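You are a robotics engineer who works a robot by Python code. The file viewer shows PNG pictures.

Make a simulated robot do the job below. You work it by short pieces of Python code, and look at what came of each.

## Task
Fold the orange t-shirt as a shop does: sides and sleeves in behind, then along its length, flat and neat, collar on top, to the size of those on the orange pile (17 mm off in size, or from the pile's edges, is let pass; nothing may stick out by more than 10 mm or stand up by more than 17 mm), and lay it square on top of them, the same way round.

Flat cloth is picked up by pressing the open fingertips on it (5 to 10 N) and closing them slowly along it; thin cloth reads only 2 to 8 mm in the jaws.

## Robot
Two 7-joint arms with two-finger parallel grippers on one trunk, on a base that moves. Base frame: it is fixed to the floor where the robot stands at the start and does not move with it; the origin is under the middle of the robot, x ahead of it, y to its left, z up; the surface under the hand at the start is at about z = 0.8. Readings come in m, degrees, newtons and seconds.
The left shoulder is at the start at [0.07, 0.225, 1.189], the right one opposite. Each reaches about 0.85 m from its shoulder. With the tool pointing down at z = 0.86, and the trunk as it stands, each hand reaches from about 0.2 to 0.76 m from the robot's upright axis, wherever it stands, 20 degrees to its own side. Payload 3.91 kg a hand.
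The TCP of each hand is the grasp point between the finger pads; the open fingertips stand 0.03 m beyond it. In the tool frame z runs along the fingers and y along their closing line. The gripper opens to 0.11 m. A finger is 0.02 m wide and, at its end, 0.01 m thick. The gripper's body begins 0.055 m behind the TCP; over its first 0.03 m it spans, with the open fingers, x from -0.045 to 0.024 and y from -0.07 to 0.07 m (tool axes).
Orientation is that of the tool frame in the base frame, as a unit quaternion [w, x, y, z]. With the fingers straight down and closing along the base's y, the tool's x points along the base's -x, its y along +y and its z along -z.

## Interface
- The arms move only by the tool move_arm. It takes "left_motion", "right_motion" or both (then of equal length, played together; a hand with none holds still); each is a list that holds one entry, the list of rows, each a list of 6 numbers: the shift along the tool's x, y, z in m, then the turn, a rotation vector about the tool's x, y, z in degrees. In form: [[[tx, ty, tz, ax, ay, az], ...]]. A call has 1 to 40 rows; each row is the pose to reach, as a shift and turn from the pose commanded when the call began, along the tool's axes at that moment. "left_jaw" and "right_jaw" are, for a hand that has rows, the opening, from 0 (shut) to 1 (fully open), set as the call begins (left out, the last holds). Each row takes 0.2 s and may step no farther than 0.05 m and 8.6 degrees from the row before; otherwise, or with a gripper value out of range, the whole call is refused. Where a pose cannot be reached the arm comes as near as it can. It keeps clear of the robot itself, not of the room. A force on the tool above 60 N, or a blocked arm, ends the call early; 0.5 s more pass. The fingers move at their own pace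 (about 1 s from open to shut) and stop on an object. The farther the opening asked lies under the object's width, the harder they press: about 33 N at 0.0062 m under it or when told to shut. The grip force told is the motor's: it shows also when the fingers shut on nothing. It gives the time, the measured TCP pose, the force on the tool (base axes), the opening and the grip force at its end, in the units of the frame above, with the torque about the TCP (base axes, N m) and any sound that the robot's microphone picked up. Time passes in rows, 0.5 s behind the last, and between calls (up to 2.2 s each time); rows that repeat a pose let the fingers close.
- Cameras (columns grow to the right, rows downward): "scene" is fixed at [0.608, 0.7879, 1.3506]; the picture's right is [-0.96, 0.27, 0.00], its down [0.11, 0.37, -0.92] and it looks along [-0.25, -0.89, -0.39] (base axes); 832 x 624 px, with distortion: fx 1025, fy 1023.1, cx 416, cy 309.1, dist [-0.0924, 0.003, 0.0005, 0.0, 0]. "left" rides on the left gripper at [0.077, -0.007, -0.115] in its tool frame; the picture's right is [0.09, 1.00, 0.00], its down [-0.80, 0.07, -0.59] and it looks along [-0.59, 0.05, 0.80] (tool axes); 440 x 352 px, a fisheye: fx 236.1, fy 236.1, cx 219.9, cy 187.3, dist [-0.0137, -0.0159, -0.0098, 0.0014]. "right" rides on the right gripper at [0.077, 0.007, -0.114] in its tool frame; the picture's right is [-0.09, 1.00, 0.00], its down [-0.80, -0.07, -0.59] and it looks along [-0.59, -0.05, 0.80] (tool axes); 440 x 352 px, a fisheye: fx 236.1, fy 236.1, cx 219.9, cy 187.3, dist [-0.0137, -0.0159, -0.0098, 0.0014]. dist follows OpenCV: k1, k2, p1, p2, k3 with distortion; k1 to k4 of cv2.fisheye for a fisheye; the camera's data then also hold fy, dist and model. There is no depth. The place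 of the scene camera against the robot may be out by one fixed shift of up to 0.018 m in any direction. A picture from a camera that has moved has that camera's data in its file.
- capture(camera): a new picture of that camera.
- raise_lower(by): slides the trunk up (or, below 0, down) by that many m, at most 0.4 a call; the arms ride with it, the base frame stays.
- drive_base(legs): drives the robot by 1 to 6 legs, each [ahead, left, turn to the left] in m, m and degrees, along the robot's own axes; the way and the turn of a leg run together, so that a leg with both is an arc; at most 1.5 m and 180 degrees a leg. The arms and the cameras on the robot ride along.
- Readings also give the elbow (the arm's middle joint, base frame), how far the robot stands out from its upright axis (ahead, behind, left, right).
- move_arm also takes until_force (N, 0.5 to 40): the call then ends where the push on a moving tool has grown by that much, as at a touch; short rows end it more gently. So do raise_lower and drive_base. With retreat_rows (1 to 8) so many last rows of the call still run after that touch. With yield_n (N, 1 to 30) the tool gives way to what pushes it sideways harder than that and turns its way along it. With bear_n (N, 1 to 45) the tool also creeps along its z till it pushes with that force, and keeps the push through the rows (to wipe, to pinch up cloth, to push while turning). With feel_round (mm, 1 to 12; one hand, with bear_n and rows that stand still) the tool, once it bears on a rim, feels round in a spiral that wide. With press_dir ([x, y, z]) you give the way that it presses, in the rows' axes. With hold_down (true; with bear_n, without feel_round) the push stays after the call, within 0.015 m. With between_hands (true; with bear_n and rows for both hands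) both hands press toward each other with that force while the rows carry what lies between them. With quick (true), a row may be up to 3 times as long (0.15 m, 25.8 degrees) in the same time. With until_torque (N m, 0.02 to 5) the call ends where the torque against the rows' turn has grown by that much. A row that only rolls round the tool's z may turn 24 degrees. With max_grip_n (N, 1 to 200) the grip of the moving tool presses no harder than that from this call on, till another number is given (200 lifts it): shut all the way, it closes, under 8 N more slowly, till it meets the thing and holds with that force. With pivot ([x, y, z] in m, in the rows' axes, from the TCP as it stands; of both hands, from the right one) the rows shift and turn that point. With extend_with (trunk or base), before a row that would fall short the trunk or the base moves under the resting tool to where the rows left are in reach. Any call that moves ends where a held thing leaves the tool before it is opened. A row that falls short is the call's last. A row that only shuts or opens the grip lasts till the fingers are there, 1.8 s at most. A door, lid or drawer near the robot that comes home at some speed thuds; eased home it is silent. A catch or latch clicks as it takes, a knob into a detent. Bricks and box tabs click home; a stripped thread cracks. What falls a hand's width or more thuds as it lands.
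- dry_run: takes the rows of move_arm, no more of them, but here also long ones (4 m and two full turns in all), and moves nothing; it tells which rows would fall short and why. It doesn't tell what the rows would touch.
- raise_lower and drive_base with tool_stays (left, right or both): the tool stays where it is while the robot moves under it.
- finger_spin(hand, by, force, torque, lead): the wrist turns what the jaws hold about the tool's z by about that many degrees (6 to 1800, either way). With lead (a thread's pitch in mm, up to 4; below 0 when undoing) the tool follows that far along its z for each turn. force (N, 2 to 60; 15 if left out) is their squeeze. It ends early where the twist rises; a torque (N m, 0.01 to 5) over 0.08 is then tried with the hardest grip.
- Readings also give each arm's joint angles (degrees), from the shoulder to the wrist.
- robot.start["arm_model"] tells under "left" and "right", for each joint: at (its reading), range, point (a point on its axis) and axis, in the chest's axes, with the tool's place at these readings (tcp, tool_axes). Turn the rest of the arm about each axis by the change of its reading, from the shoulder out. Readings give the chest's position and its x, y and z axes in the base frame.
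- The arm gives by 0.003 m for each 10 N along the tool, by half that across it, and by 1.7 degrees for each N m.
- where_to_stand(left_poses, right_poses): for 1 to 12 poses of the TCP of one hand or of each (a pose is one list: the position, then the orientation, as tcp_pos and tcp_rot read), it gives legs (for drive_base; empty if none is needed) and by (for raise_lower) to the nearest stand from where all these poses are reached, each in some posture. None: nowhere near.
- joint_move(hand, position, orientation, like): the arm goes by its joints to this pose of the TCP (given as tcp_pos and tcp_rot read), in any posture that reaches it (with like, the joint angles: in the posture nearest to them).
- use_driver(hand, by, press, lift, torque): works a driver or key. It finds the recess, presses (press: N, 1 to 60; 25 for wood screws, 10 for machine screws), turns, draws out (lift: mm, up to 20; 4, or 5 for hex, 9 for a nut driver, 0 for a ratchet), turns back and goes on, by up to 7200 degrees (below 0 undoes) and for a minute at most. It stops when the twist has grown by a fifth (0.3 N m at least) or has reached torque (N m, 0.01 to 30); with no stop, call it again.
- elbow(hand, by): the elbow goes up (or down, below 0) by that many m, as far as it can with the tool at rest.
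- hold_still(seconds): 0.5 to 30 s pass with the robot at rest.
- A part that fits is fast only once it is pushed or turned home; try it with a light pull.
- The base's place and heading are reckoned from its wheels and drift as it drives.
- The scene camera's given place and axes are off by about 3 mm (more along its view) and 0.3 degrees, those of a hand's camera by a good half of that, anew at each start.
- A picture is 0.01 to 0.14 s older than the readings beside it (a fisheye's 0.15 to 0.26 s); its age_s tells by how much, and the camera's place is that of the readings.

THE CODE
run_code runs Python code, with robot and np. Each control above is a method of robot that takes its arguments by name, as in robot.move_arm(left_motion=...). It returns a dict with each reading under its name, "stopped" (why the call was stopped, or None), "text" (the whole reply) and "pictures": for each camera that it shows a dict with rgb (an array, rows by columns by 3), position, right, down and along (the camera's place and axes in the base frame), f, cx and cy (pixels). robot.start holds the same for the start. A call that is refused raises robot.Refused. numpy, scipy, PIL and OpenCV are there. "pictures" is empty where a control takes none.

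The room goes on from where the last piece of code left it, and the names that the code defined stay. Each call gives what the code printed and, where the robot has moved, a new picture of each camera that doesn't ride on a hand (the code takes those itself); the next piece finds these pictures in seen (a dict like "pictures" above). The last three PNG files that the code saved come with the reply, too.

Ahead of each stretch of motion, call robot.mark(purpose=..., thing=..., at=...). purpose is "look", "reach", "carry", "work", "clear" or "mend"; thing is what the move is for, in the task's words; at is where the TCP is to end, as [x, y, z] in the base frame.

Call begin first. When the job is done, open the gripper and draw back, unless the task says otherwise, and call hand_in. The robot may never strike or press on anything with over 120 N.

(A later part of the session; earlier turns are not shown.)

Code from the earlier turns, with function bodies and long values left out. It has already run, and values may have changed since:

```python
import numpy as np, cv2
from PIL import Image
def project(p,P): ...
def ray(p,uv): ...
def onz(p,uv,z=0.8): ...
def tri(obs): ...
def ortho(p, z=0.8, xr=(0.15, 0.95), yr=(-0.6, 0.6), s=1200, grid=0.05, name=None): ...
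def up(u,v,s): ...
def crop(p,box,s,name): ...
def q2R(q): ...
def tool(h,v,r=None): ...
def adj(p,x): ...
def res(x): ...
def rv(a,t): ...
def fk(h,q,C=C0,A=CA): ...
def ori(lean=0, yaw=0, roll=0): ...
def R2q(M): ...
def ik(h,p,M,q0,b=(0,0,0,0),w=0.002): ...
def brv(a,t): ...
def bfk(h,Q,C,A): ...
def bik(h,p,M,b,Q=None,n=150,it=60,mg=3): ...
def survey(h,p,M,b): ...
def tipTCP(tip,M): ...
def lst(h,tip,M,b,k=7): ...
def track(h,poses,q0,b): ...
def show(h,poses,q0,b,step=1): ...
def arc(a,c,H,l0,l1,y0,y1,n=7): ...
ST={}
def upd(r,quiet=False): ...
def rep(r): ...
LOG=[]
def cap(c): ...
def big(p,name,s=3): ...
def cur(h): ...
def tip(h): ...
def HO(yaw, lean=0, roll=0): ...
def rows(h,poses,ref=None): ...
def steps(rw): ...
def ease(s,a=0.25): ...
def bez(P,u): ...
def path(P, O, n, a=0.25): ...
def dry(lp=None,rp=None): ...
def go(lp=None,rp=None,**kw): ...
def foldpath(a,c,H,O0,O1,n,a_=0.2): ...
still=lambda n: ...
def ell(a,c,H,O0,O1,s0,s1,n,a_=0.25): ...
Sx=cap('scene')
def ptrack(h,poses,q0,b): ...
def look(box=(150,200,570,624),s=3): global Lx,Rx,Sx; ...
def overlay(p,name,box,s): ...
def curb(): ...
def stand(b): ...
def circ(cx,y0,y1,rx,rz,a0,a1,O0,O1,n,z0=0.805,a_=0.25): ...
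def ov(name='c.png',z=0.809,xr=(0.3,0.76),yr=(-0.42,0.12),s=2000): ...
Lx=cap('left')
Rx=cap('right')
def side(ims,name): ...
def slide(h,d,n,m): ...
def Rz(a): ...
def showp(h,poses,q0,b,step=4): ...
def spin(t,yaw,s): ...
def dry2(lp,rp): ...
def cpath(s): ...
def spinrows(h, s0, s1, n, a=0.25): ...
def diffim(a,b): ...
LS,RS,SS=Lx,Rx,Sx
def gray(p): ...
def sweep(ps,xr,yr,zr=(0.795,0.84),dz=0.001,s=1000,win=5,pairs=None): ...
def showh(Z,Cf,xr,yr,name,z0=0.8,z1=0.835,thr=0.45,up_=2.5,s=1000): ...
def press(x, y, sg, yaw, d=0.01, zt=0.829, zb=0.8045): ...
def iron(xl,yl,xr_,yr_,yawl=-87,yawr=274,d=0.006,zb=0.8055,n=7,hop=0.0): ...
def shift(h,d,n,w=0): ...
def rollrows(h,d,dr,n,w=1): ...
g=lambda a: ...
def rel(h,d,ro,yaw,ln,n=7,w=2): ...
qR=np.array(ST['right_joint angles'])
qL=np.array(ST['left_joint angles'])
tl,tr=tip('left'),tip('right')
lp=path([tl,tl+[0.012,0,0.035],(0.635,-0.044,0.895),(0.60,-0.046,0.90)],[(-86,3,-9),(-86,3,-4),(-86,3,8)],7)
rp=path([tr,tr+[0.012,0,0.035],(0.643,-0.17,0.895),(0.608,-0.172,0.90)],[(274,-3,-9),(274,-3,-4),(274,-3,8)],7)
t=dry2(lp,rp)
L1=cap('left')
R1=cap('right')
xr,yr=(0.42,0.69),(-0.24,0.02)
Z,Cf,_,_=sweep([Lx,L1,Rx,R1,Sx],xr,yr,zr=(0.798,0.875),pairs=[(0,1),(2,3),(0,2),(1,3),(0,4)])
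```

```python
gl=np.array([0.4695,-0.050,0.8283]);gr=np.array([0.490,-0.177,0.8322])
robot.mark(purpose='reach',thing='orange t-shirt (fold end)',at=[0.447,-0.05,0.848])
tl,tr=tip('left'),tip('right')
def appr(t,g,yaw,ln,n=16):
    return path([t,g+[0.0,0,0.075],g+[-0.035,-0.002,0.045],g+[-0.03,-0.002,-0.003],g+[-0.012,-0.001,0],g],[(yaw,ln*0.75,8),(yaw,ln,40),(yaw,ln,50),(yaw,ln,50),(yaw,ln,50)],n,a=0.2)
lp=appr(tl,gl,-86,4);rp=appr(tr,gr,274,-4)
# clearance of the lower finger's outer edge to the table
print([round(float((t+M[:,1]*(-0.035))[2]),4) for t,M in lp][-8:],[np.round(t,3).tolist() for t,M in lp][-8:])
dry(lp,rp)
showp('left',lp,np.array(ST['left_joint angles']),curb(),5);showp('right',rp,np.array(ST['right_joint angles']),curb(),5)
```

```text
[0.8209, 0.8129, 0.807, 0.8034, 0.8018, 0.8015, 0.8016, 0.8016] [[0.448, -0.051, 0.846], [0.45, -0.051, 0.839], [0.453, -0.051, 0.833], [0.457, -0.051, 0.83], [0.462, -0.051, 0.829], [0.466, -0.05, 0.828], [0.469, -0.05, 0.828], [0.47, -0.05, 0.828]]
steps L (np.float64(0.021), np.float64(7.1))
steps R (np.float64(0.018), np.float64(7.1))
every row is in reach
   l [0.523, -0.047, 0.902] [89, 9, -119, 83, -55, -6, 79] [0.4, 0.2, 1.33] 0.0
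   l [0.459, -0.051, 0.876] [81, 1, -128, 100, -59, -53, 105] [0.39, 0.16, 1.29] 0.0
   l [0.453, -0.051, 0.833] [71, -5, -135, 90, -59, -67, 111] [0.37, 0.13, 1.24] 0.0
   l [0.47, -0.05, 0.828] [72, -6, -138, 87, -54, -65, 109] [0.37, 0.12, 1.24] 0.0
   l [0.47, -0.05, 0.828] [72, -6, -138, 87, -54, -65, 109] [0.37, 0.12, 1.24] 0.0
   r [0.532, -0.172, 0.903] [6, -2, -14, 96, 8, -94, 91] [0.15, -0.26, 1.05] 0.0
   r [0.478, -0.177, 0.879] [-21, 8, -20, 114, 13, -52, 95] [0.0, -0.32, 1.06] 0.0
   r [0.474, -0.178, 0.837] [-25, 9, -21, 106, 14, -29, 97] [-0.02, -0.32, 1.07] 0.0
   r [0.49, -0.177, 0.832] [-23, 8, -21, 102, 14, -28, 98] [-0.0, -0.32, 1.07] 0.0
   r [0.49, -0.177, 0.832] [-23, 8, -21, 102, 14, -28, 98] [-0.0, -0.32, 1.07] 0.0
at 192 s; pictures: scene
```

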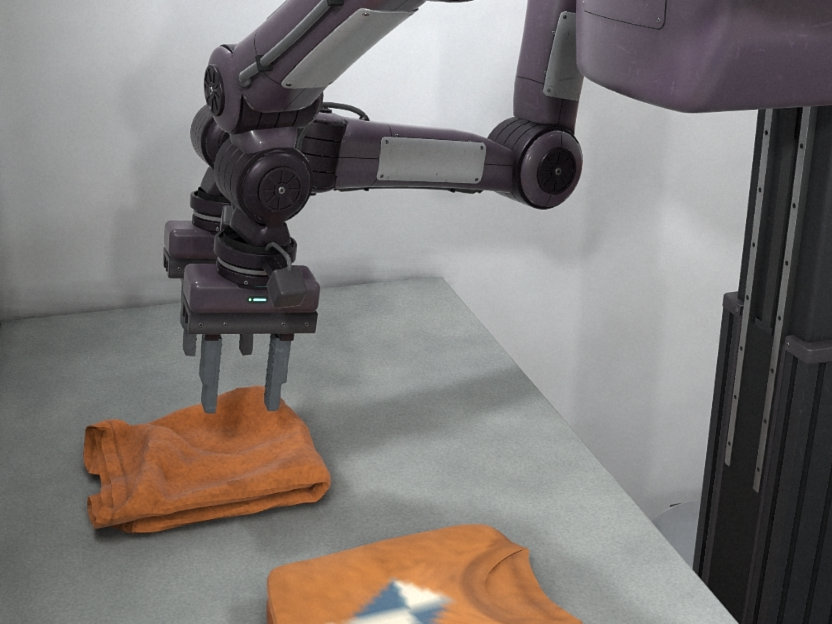

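```python
go(lp,rp,left_jaw=0.455,right_jaw=0.545)
look(box=(200,340,440,540),s=6)
```

```text
t 196.1 stopped None base [0.0252, -0.0494, 0.1] chest [0.0376, -0.0609, 1.3484] out [0.49, 0.26, 0.28, 0.33]
  l tip [0.4706, -0.0507, 0.8276] z [0.76, 0.0, -0.65] x [-0.07, 0.99, -0.08] F [-1.1, -2.5, 1.1] gap 0.0501 grip 0.0 q [71.7, -3.9, -136.6, 89.9, -53.0, -68.3, 106.6] el [0.375, 0.14, 1.24]
  r tip [0.4907, -0.177, 0.8316] z [0.76, 0.1, -0.64] x [-0.07, 0.99, 0.07] F [1.1, -2.9, -0.1] gap 0.06 grip 0.0 q [-24.6, 7.3, -20.8, 103.8, 14.5, -27.7, 95.5] el [-0.012, -0.307, 1.069]
  extra {"left joints allow a turn about the tool's z of": [290.0, -260.0], "right joints allow a turn about the tool's z of": [40.0, -360.0], 'stops so far': 1}
at 196 s; pictures: scene, a.png, b.png
```

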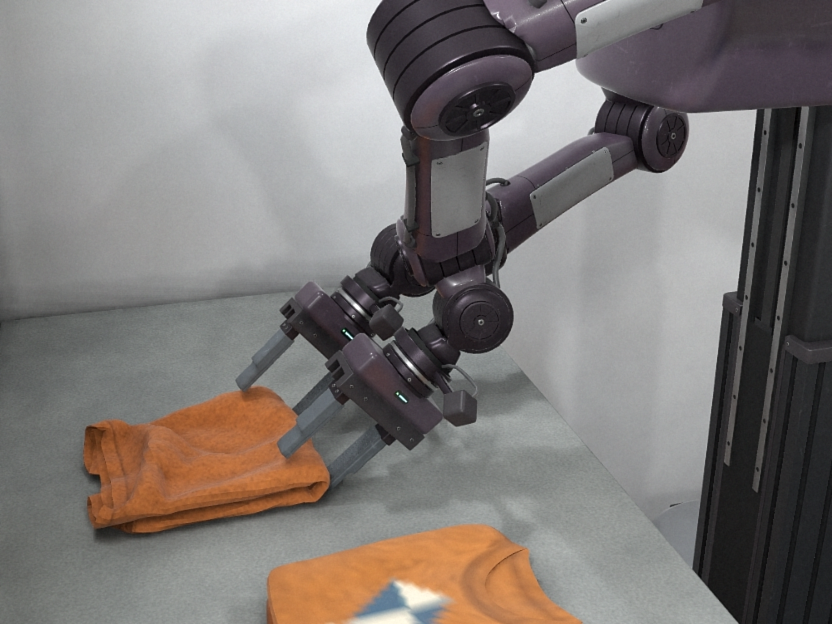

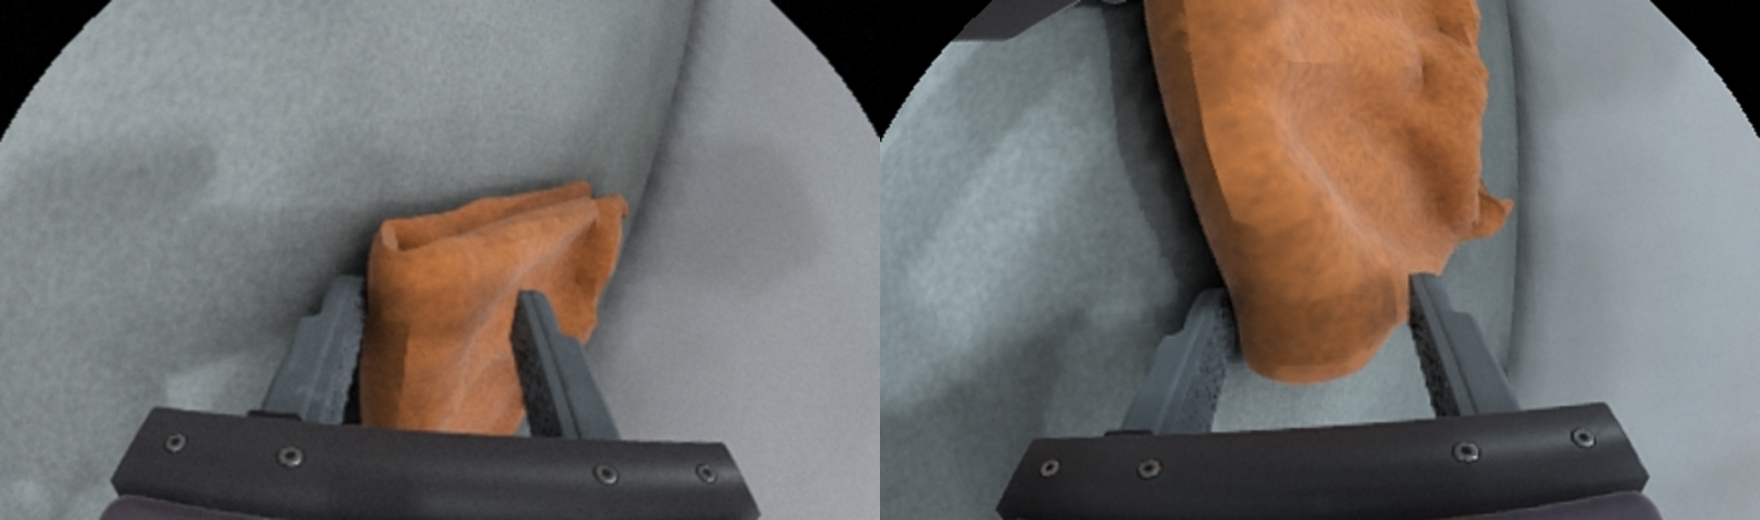

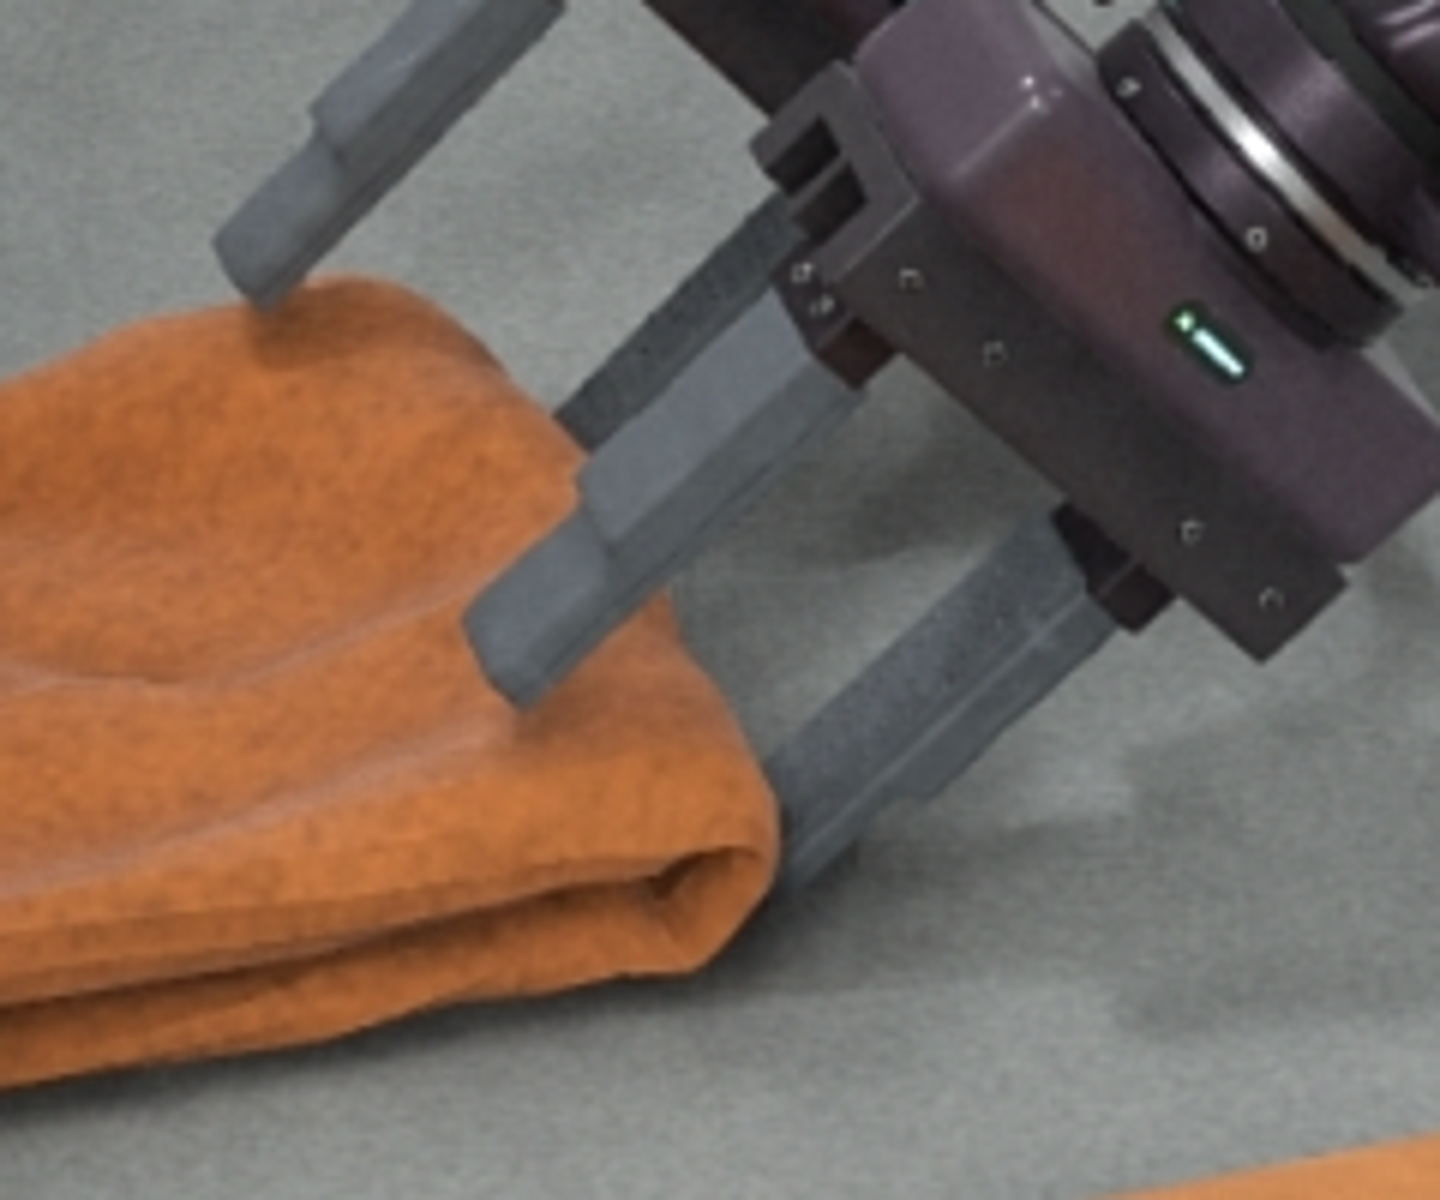

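```python
robot.mark(purpose='work',thing='orange t-shirt (clamp the fold end)',at=[0.457,-0.05,0.847])
r=upd(robot.move_arm(left_motion=shift('left',(0.010,0.0007,0),3),right_motion=shift('right',(0.005,0.0003,0),3)))
La=cap('left');Ra=cap('right')
r=upd(robot.move_arm(left_motion=still(10),right_motion=still(10),left_jaw=0.0,right_jaw=0.0,max_grip_n=7.5))
look(box=(60,340,440,560),s=4)
Image.fromarray(np.hstack([cv2.resize(p['rgb'][:260],None,fx=2,fy=2,interpolation=cv2.INTER_CUBIC) for p in(La,Ra)])).save('c.png')
```

```text
t 197.0 stopped None base [0.025, -0.0495, 0.1] chest [0.0348, -0.0607, 1.3484] out [0.49, 0.26, 0.28, 0.32]
  l tip [0.4775, -0.0485, 0.8277] z [0.76, 0.01, -0.65] x [-0.07, 1.0, -0.07] F [-5.6, -0.9, 1.6] gap 0.0504 grip 0.1 q [71.9, -2.3, -135.9, 89.6, -49.6, -67.8, 101.7] el [0.376, 0.1481, 1.241]
  r tip [0.4927, -0.1757, 0.8314] z [0.75, 0.1, -0.65] x [-0.07, 0.99, 0.07] F [-4.2, -1.9, 3.2] gap 0.0602 grip 0.0 q [-23.7, 7.0, -20.8, 103.3, 14.4, -28.7, 95.5] el [-0.007, -0.305, 1.067]
  extra {"left joints allow a turn about the tool's z of": [290.0, -260.0], "right joints allow a turn about the tool's z of": [40.0, -360.0], 'stops so far': 1}
t 203.8 stopped None base [0.0252, -0.0494, 0.1] chest [0.0379, -0.0606, 1.3483] out [0.48, 0.26, 0.28, 0.32]
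  l tip [0.4804, -0.0482, 0.8272] z [0.77, 0.01, -0.64] x [-0.07, 1.0, -0.07] F [1.3, -1.7, -1.0] gap 0.0102 grip 5.1 q [71.8, -2.3, -136.2, 89.5, -49.2, -68.5, 101.6] el [0.376, 0.1481, 1.241]
  r tip [0.4958, -0.176, 0.8301] z [0.76, 0.1, -0.64] x [-0.07, 0.99, 0.07] F [0.2, 1.5, -0.4] gap 0.0099 grip 7.1 q [-23.8, 6.8, -20.6, 103.0, 14.2, -27.9, 95.6] el [-0.007, -0.305, 1.067]
  extra {'left_mean force': [0.5, -1.39, -1.24], 'right_mean force': [0.23, 0.71, -0.91], "left joints allow a turn about the tool's z of": [290.0, -260.0], "right joints allow a turn about the tool's z of": [40.0, -360.0], 'stops so far': 1}
at 204 s; pictures: scene, a.png, b.png, c.png
```

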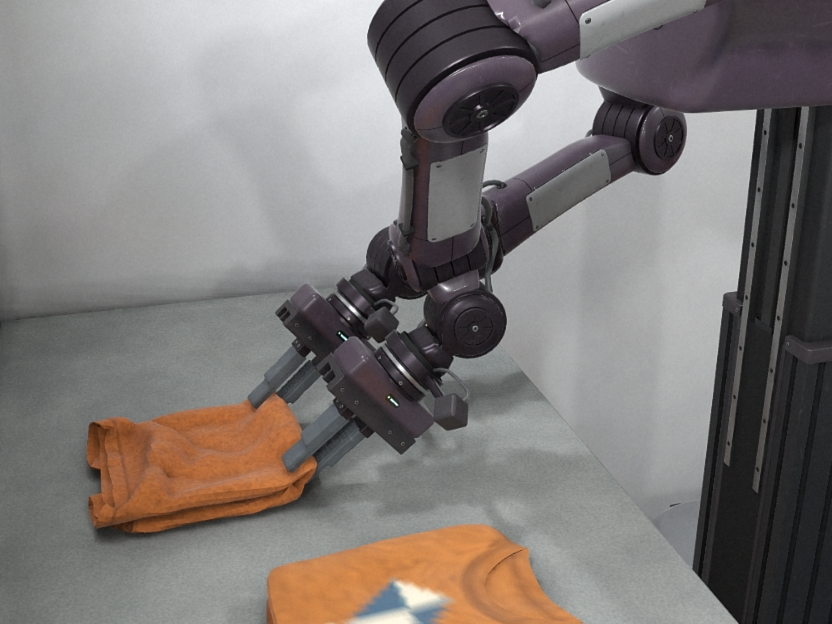

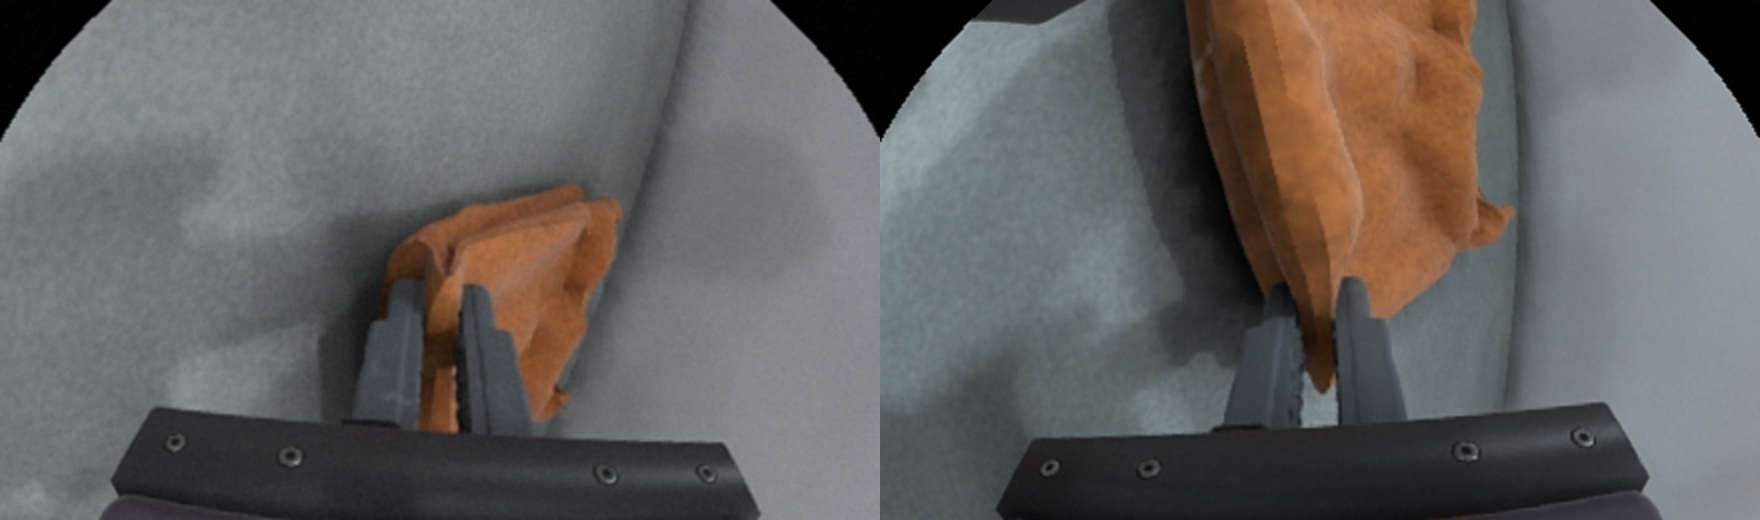

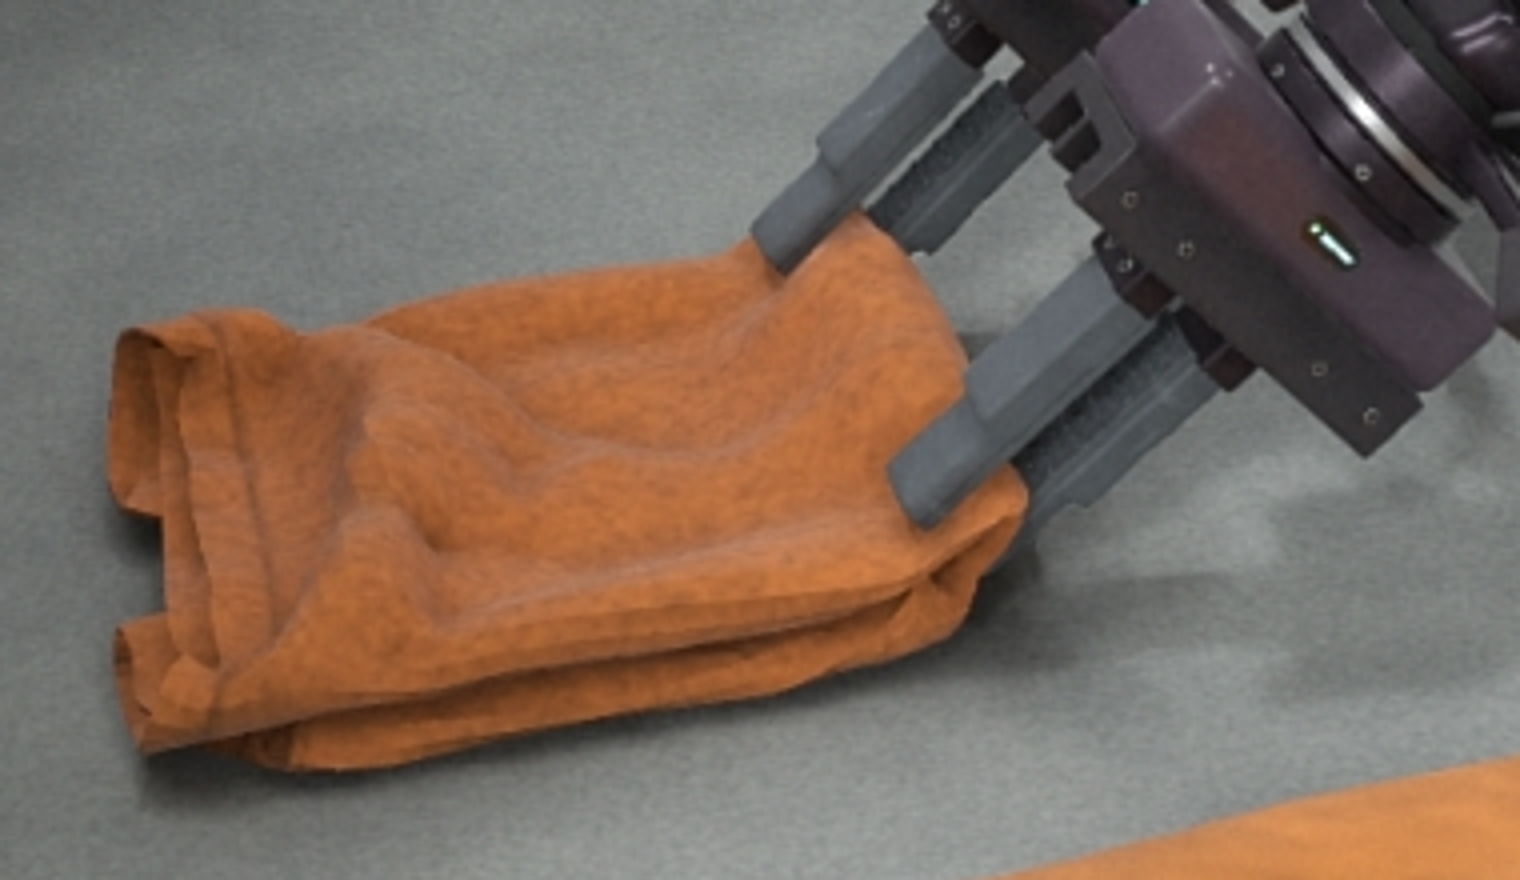

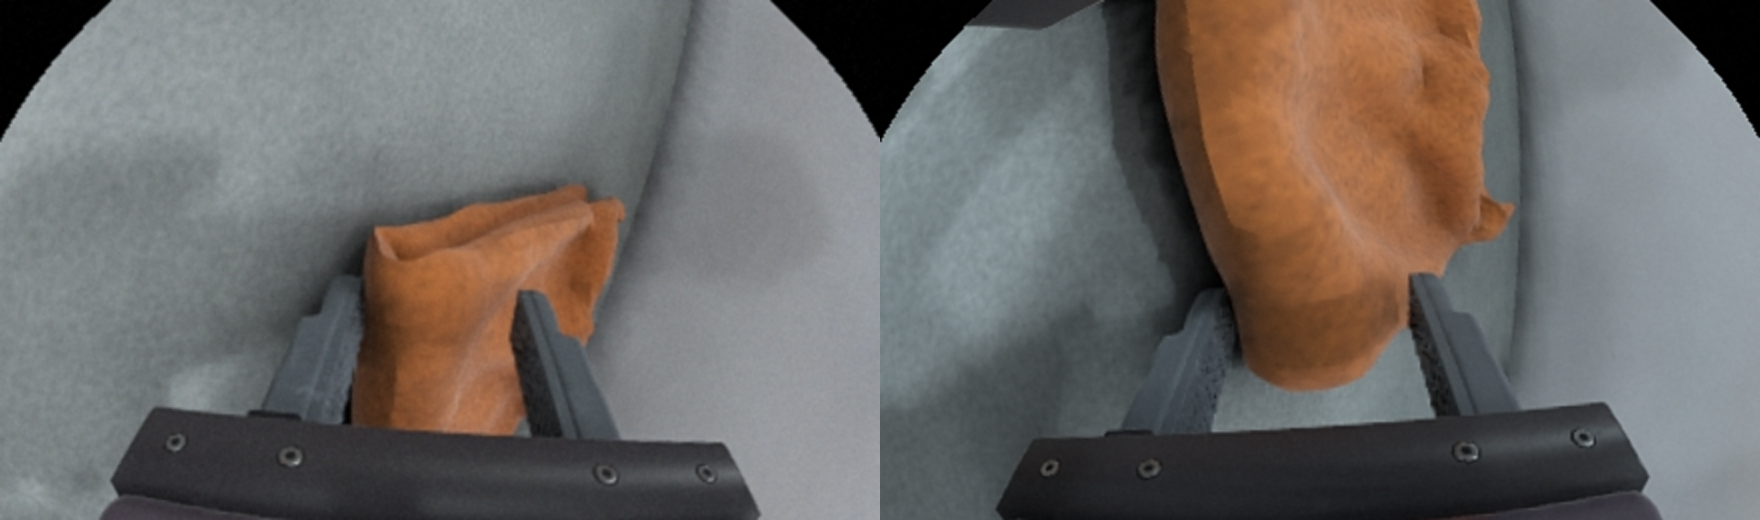

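```python
robot.mark(purpose='carry',thing='orange t-shirt (folded, to the orange pile)',at=[0.29,0.25,1.085])
tl,tr=tip('left'),tip('right')
lp=path([tl,tl+[-0.025,0,0.04],(0.42,-0.051,0.93),(0.385,-0.052,0.967)],[(-86,4,50),(-86,4,40),(-86.5,3.5,20),(-87,3,12)],14)
rp=path([tr,tr+[-0.027,0,0.04],(0.43,-0.179,0.93),(0.392,-0.180,0.964)],[(274,-4,50),(274,-4,40),(273.5,-3.5,20),(273,-3,12)],14)
t=dry2(lp,rp);print(t)
showp('left',lp,np.array(ST['left_joint angles']),curb(),5);showp('right',rp,np.array(ST['right_joint angles']),curb(),5)
if t.startswith('every'):
    go(lp[:1]+lp,rp[:1]+rp,left_jaw=0.0,right_jaw=0.0,max_grip_n=25)
    look(box=(180,220,520,560),s=3)
```

```text
every row is in reach
   l [0.479, -0.048, 0.829] [72, -2, -135, 88, -48, -66, 100] [0.38, 0.14, 1.24] 0.0
   l [0.446, -0.049, 0.884] [79, 6, -122, 103, -61, -52, 101] [0.39, 0.19, 1.28] 0.0
   l [0.398, -0.052, 0.952] [86, 13, -108, 113, -73, -26, 102] [0.39, 0.22, 1.32] 0.0
   l [0.385, -0.052, 0.967] [87, 14, -106, 115, -75, -21, 103] [0.39, 0.23, 1.33] 0.0
   r [0.495, -0.176, 0.832] [-22, 6, -19, 102, 12, -28, 96] [-0.0, -0.31, 1.06] 0.0
   r [0.458, -0.177, 0.885] [-23, 7, -20, 117, 16, -58, 91] [-0.0, -0.31, 1.07] 0.0
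   r [0.406, -0.18, 0.95] [-14, 14, -26, 128, 24, -94, 94] [0.04, -0.35, 1.06] 0.0
   r [0.392, -0.18, 0.964] [-12, 15, -27, 130, 23, -101, 95] [0.05, -0.35, 1.06] 0.0
t 207.2 stopped None base [0.0251, -0.0494, 0.1] chest [0.0381, -0.0607, 1.3491] out [0.44, 0.26, 0.34, 0.38]
  l tip [0.3853, -0.0524, 0.9678] z [0.21, -0.04, -0.98] x [-0.06, 1.0, -0.05] F [0.5, -0.8, -2.2] gap 0.0074 grip 22.5 q [93.6, 13.0, -111.9, 118.5, -70.2, -19.4, 107.3] el [0.392, 0.223, 1.36]
  r tip [0.3916, -0.1805, 0.9642] z [0.21, 0.07, -0.98] x [-0.06, 1.0, 0.06] F [0.4, -0.3, 0.9] gap 0.0075 grip 23.1 q [-13.5, 17.0, -28.7, 132.6, 22.5, -100.9, 98.4] el [0.045, -0.354, 1.063]
  extra {"left joints allow a turn about the tool's z of": [280.0, -70.0], "right joints allow a turn about the tool's z of": [90.0, -80.0], 'stops so far': 1}
at 207 s; pictures: scene, a.png, b.png
```

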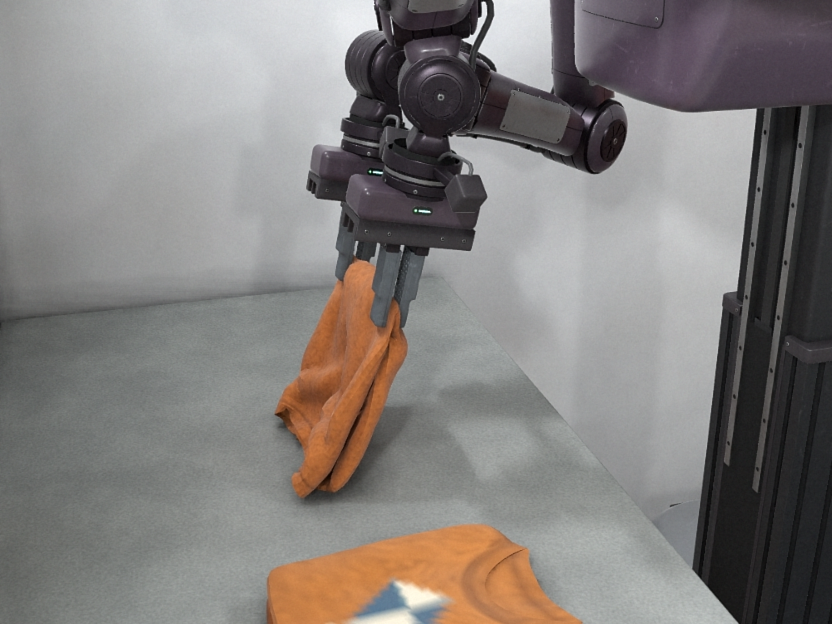

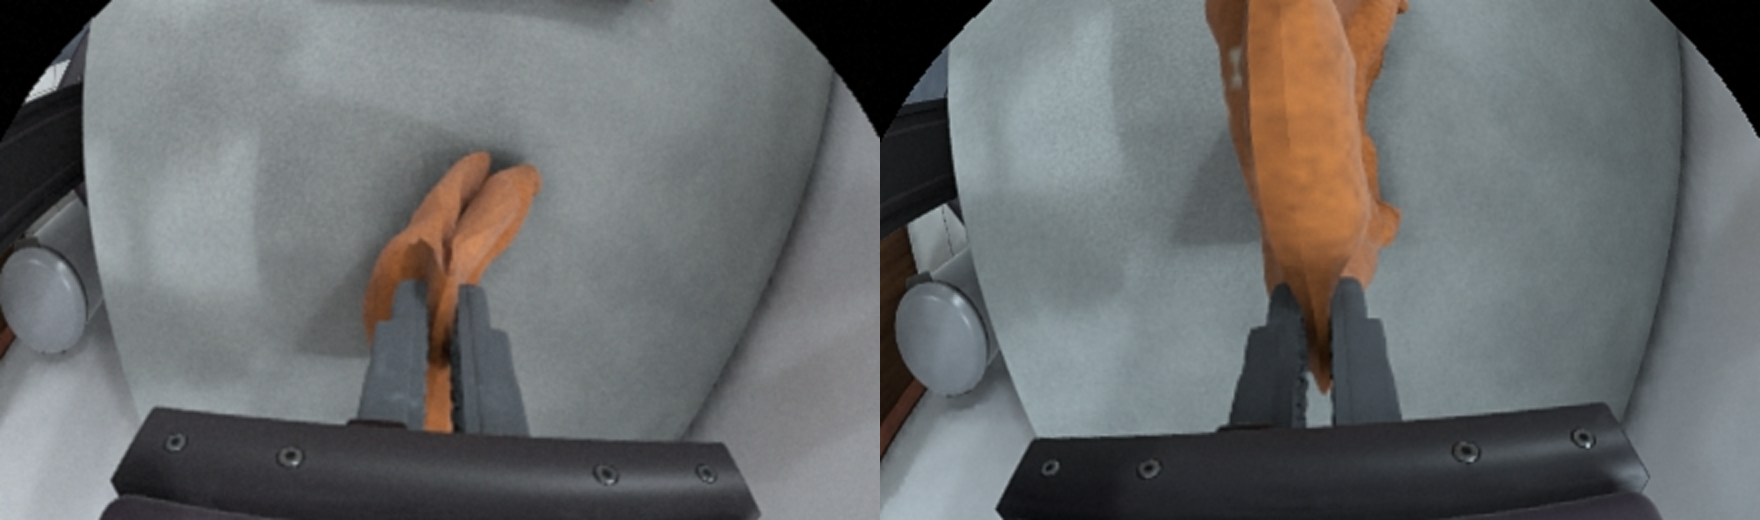

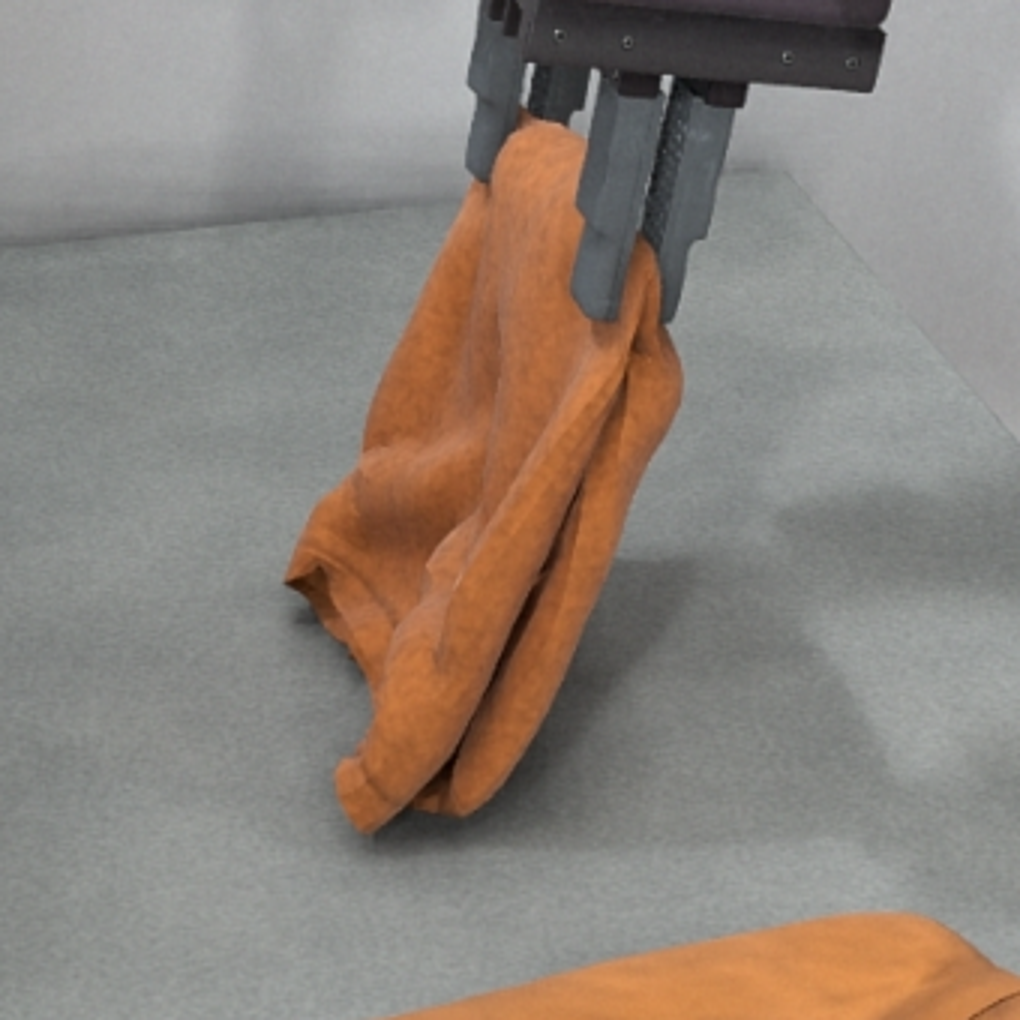

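```python
print(ST['trunk travel left (down, up)'])
r=upd(robot.raise_lower(by=0.088))
look(box=(240,150,500,480),s=4)
print(ST['trunk travel left (down, up)'])
```

```text
[-0.843, 0.097]
t 209.1 stopped None base [0.0251, -0.0494, 0.1] chest [0.0391, -0.0612, 1.4363] out [0.44, 0.26, 0.34, 0.38]
  l tip [0.3862, -0.0527, 1.0545] z [0.21, -0.04, -0.98] x [-0.06, 1.0, -0.05] F [1.1, -2.3, -0.1] gap 0.0074 grip 22.8 q [93.7, 13.0, -112.0, 118.5, -70.1, -19.4, 107.4] el [0.392, 0.223, 1.447]
  r tip [0.3916, -0.1807, 1.0513] z [0.2, 0.07, -0.98] x [-0.05, 1.0, 0.06] F [2.0, 1.1, -1.3] gap 0.0075 grip 23.8 q [-13.5, 17.2, -28.9, 132.6, 22.4, -100.9, 98.7] el [0.045, -0.355, 1.15]
  extra {'stops so far': 1}
[-0.931, 0.009]
at 211 s; pictures: scene, a.png, b.png
```

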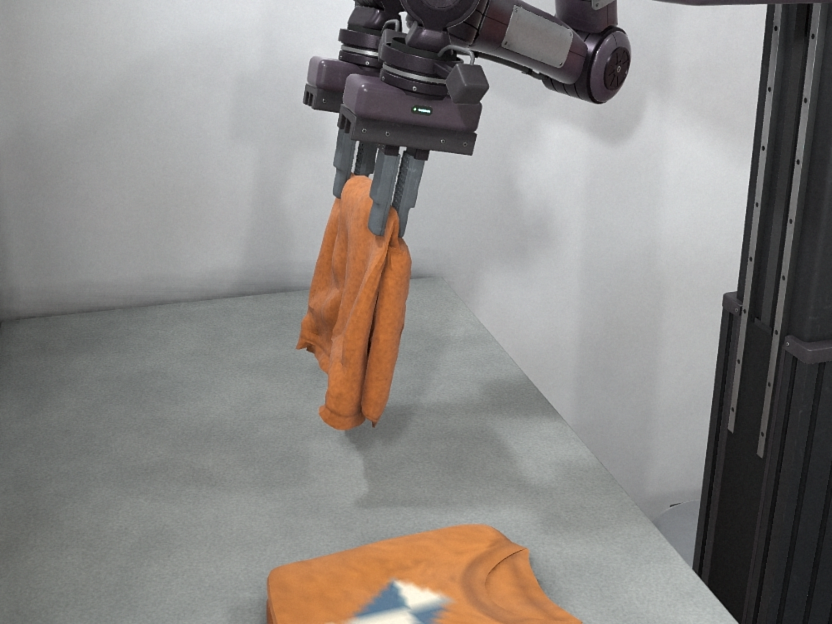

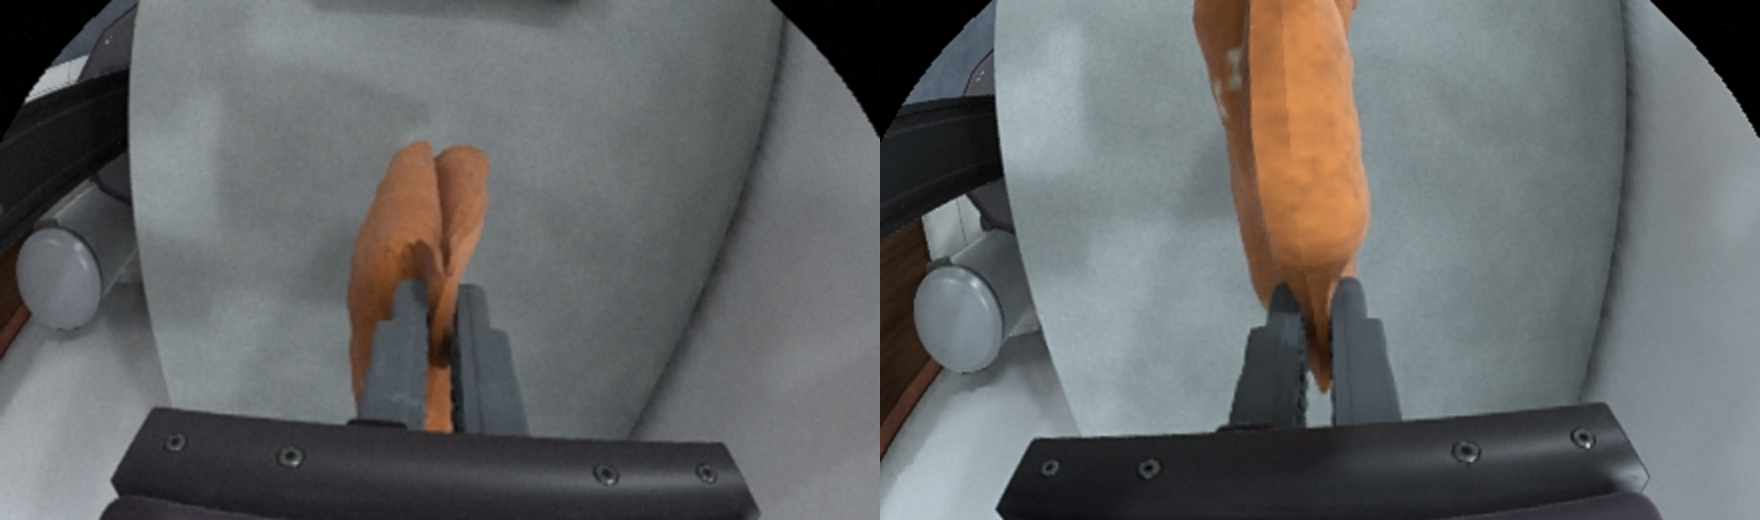

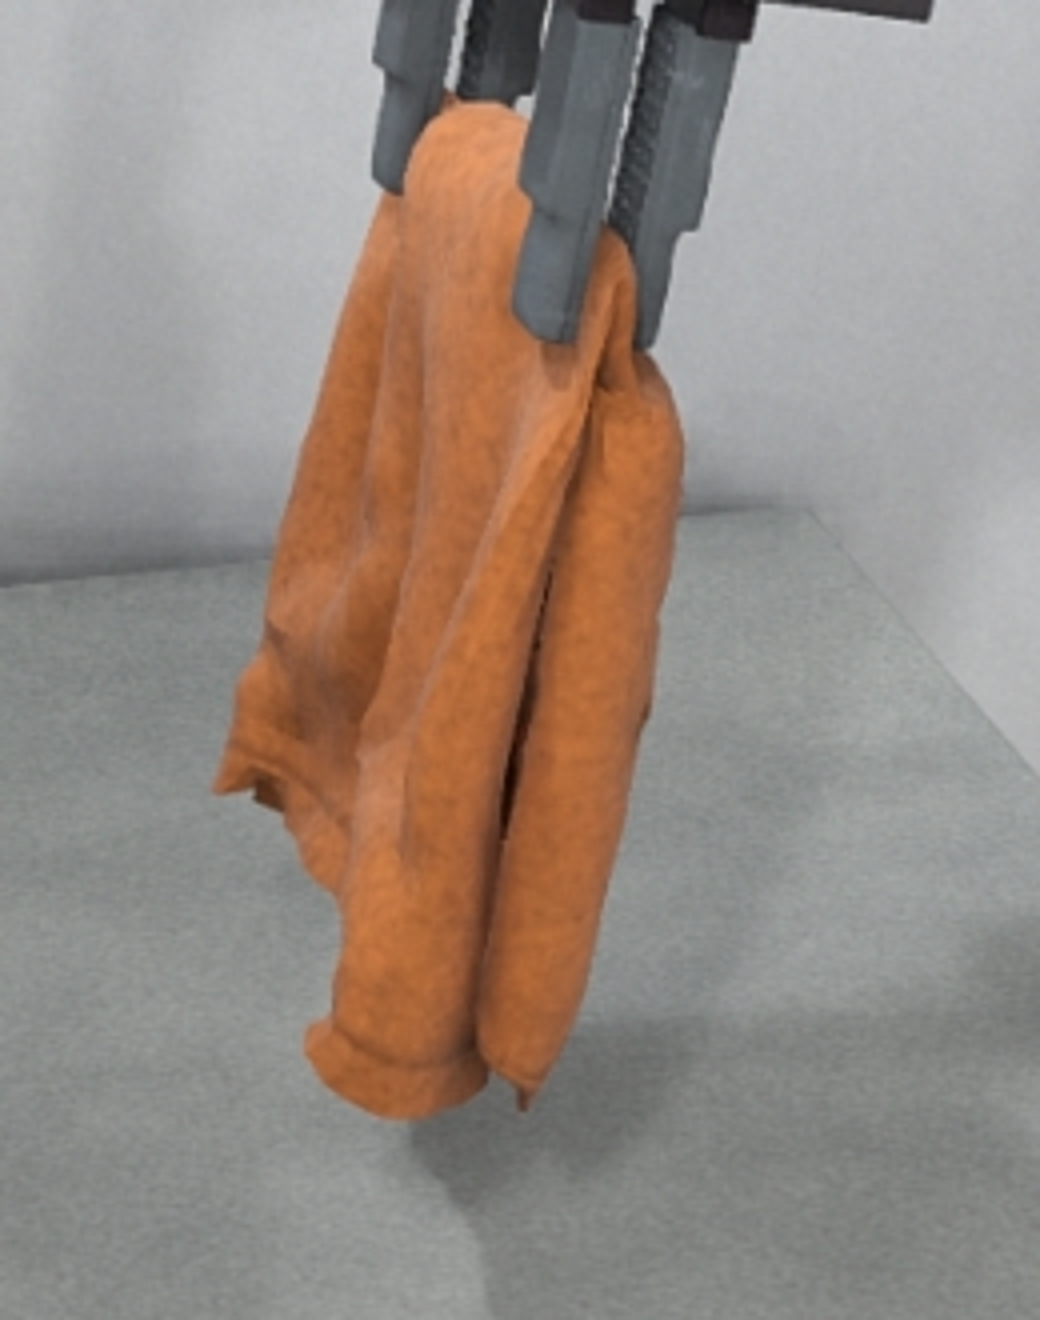

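```python
def ony(p,uv,y):
    a=onz(p,uv,0.8)[0];c=np.array(p['position']);d=a-c;return c+d*(y-c[1])/d[1]
q=lambda u,v:(240+u/4-0.375,150+v/4-0.375)
for nm,uv,y in[('hem L corner',(400,1118),-0.026),('collar tip L',(523,1110),-0.050),('shoulder L',(528,1085),-0.028),('hem R corner',(215,793),-0.198),('nose L',(612,228),-0.036),('nose mid',(470,102),-0.14),('finger tip L far',(562,342),-0.0427),('finger tip R far',(395,193),-0.171),('hem mid',(300,860),-0.125)]:
    print(nm,ony(Sx,q(*uv),y).round(3))
print(tip('left'),tip('right'))
```

```text
hem L corner [ 0.438 -0.026  0.879]
collar tip L [ 0.404 -0.05   0.863]
shoulder L [ 0.407 -0.028  0.882]
hem R corner [ 0.451 -0.198  0.885]
nose L [ 0.384 -0.036  1.083]
nose mid [ 0.391 -0.14   1.084]
finger tip L far [ 0.394 -0.043  1.056]
finger tip R far [ 0.404 -0.171  1.054]
hem mid [ 0.442 -0.125  0.899]
[ 0.38619482 -0.05267215  1.05446615] [ 0.39164956 -0.18065362  1.05130844]
at 211 s; pictures: none, as the robot has not moved
```

```python
ims=[]
for c,t,p in LOG:
    if c in('left','right') and p['along'][1]>-0.15: ims.append((c,t,p))
print([(c,t,np.round(p['position'],2).tolist(),np.round(p['along'],2).tolist()) for c,t,p in ims])
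st=robot.start['pictures']
sel=[st['left'],st['right']]+[p for c,t,p in ims if c=='left'][:3]+[LS]
sel=sel[:6]
Image.fromarray(np.vstack([np.hstack([cv2.resize(p['rgb'],None,fx=1.5,fy=1.5,interpolation=cv2.INTER_CUBIC) for p in sel[i:i+3]]) for i in (0,3)])).save('a.png')
print([(np.round(p['position'],2).tolist(),np.round(p['along'],2).tolist()) for p in sel])
```

```text
[('left', 8.2, [0.43, 0.12, 1.26], [0.6, 0.05, -0.8]), ('right', 8.2, [0.39, -0.23, 1.05], [-0.44, 0.05, -0.89]), ('right', 15.9, [0.38, -0.34, 1.0], [-0.47, 0.05, -0.88]), ('right', 18.7, [0.4, -0.35, 0.95], [-0.59, 0.05, -0.8]), ('right', 23.5, [0.4, -0.34, 0.95], [-0.59, 0.05, -0.8]), ('left', 26.2, [0.45, -0.04, 1.07], [-0.59, -0.07, -0.81]), ('right', 26.2, [0.46, -0.34, 1.0], [-0.6, 0.06, -0.8]), ('left', 28.4, [0.56, -0.07, 0.99], [-0.73, 0.16, -0.66]), ('right', 28.4, [0.49, -0.34, 0.99], [-0.59, 0.06, -0.8]), ('left', 30.4, [0.57, -0.04, 0.98], [-0.78, 0.08, -0.62]), ('right', 30.4, [0.52, -0.33, 0.99], [-0.59, 0.05, -0.81]), ('left', 32.9, [0.57, -0.04, 0.98], [-0.78, 0.08, -0.62]), ('right', 32.9, [0.53, -0.32, 1.04], [-0.44, -0.1, -0.89]), ('left', 38.9, [0.56, -0.04, 0.98], [-0.78, 0.08, -0.62]), ('right', 38.9, [0.63, -0.39, 1.04], [-0.44, -0.1, -0.89]), ('left', 41.7, [0.59, -0.05, 0.92], [-0.99, 0.12, -0.03]), ('right', 41.7, [0.63, -0.39, 1.04], [-0.44, -0.1, -0.89]), ('left', 45.0, [0.59, -0.05, 0.92], [-0.99, 0.12, -0.03]), ('left', 53.8, [0.5, -0.02, 0.98], [-0.99, -0.12, -0.09]), ('left', 59.4, [0.48, -0.02, 0.98], [-0.98, -0.12, -0.15]), ('left', 64.0, [0.53, -0.03, 0.98], [-0.99, -0.06, -0.1]), ('left', 66.5, [0.59, -0.06, 0.92], [-0.99, 0.12, -0.06]), ('left', 71.9, [0.61, -0.06, 0.94], [-0.88, 0.13, -0.46]), ('right', 76.7, [0.29, -0.0, 0.94], [0.85, -0.06, -0.52]), ('left', 78.9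, [0.6, -0.06, 0.93], [-0.92, 0.14, -0.37]), ('right', 78.9, [0.28, -0.01, 0.92], [0.83, -0.05, -0.56]), ('left', 81.6, [0.63, -0.08, 0.91], [-0.88, 0.26, -0.4]), ('right', 81.6, [0.28, -0.01, 0.92], [0.83, -0.05, -0.56]), ('right', 84.4, [0.28, -0.01, 0.92], [0.83, -0.05, -0.56]), ('left', 136.1, [0.62, -0.1, 0.95], [-0.6, -0.05, -0.8])]
[([0.43, 0.03, 1.2], [0.6, 0.05, -0.8]), ([0.33, -0.34, 1.2], [0.59, -0.06, -0.8]), ([0.43, 0.12, 1.26], [0.6, 0.05, -0.8]), ([0.45, -0.04, 1.07], [-0.59, -0.07, -0.81]), ([0.56, -0.07, 0.99], [-0.73, 0.16, -0.66]), ([0.62, -0.1, 0.95], [-0.6, -0.05, -0.8])]
at 211 s; pictures: a.png
```

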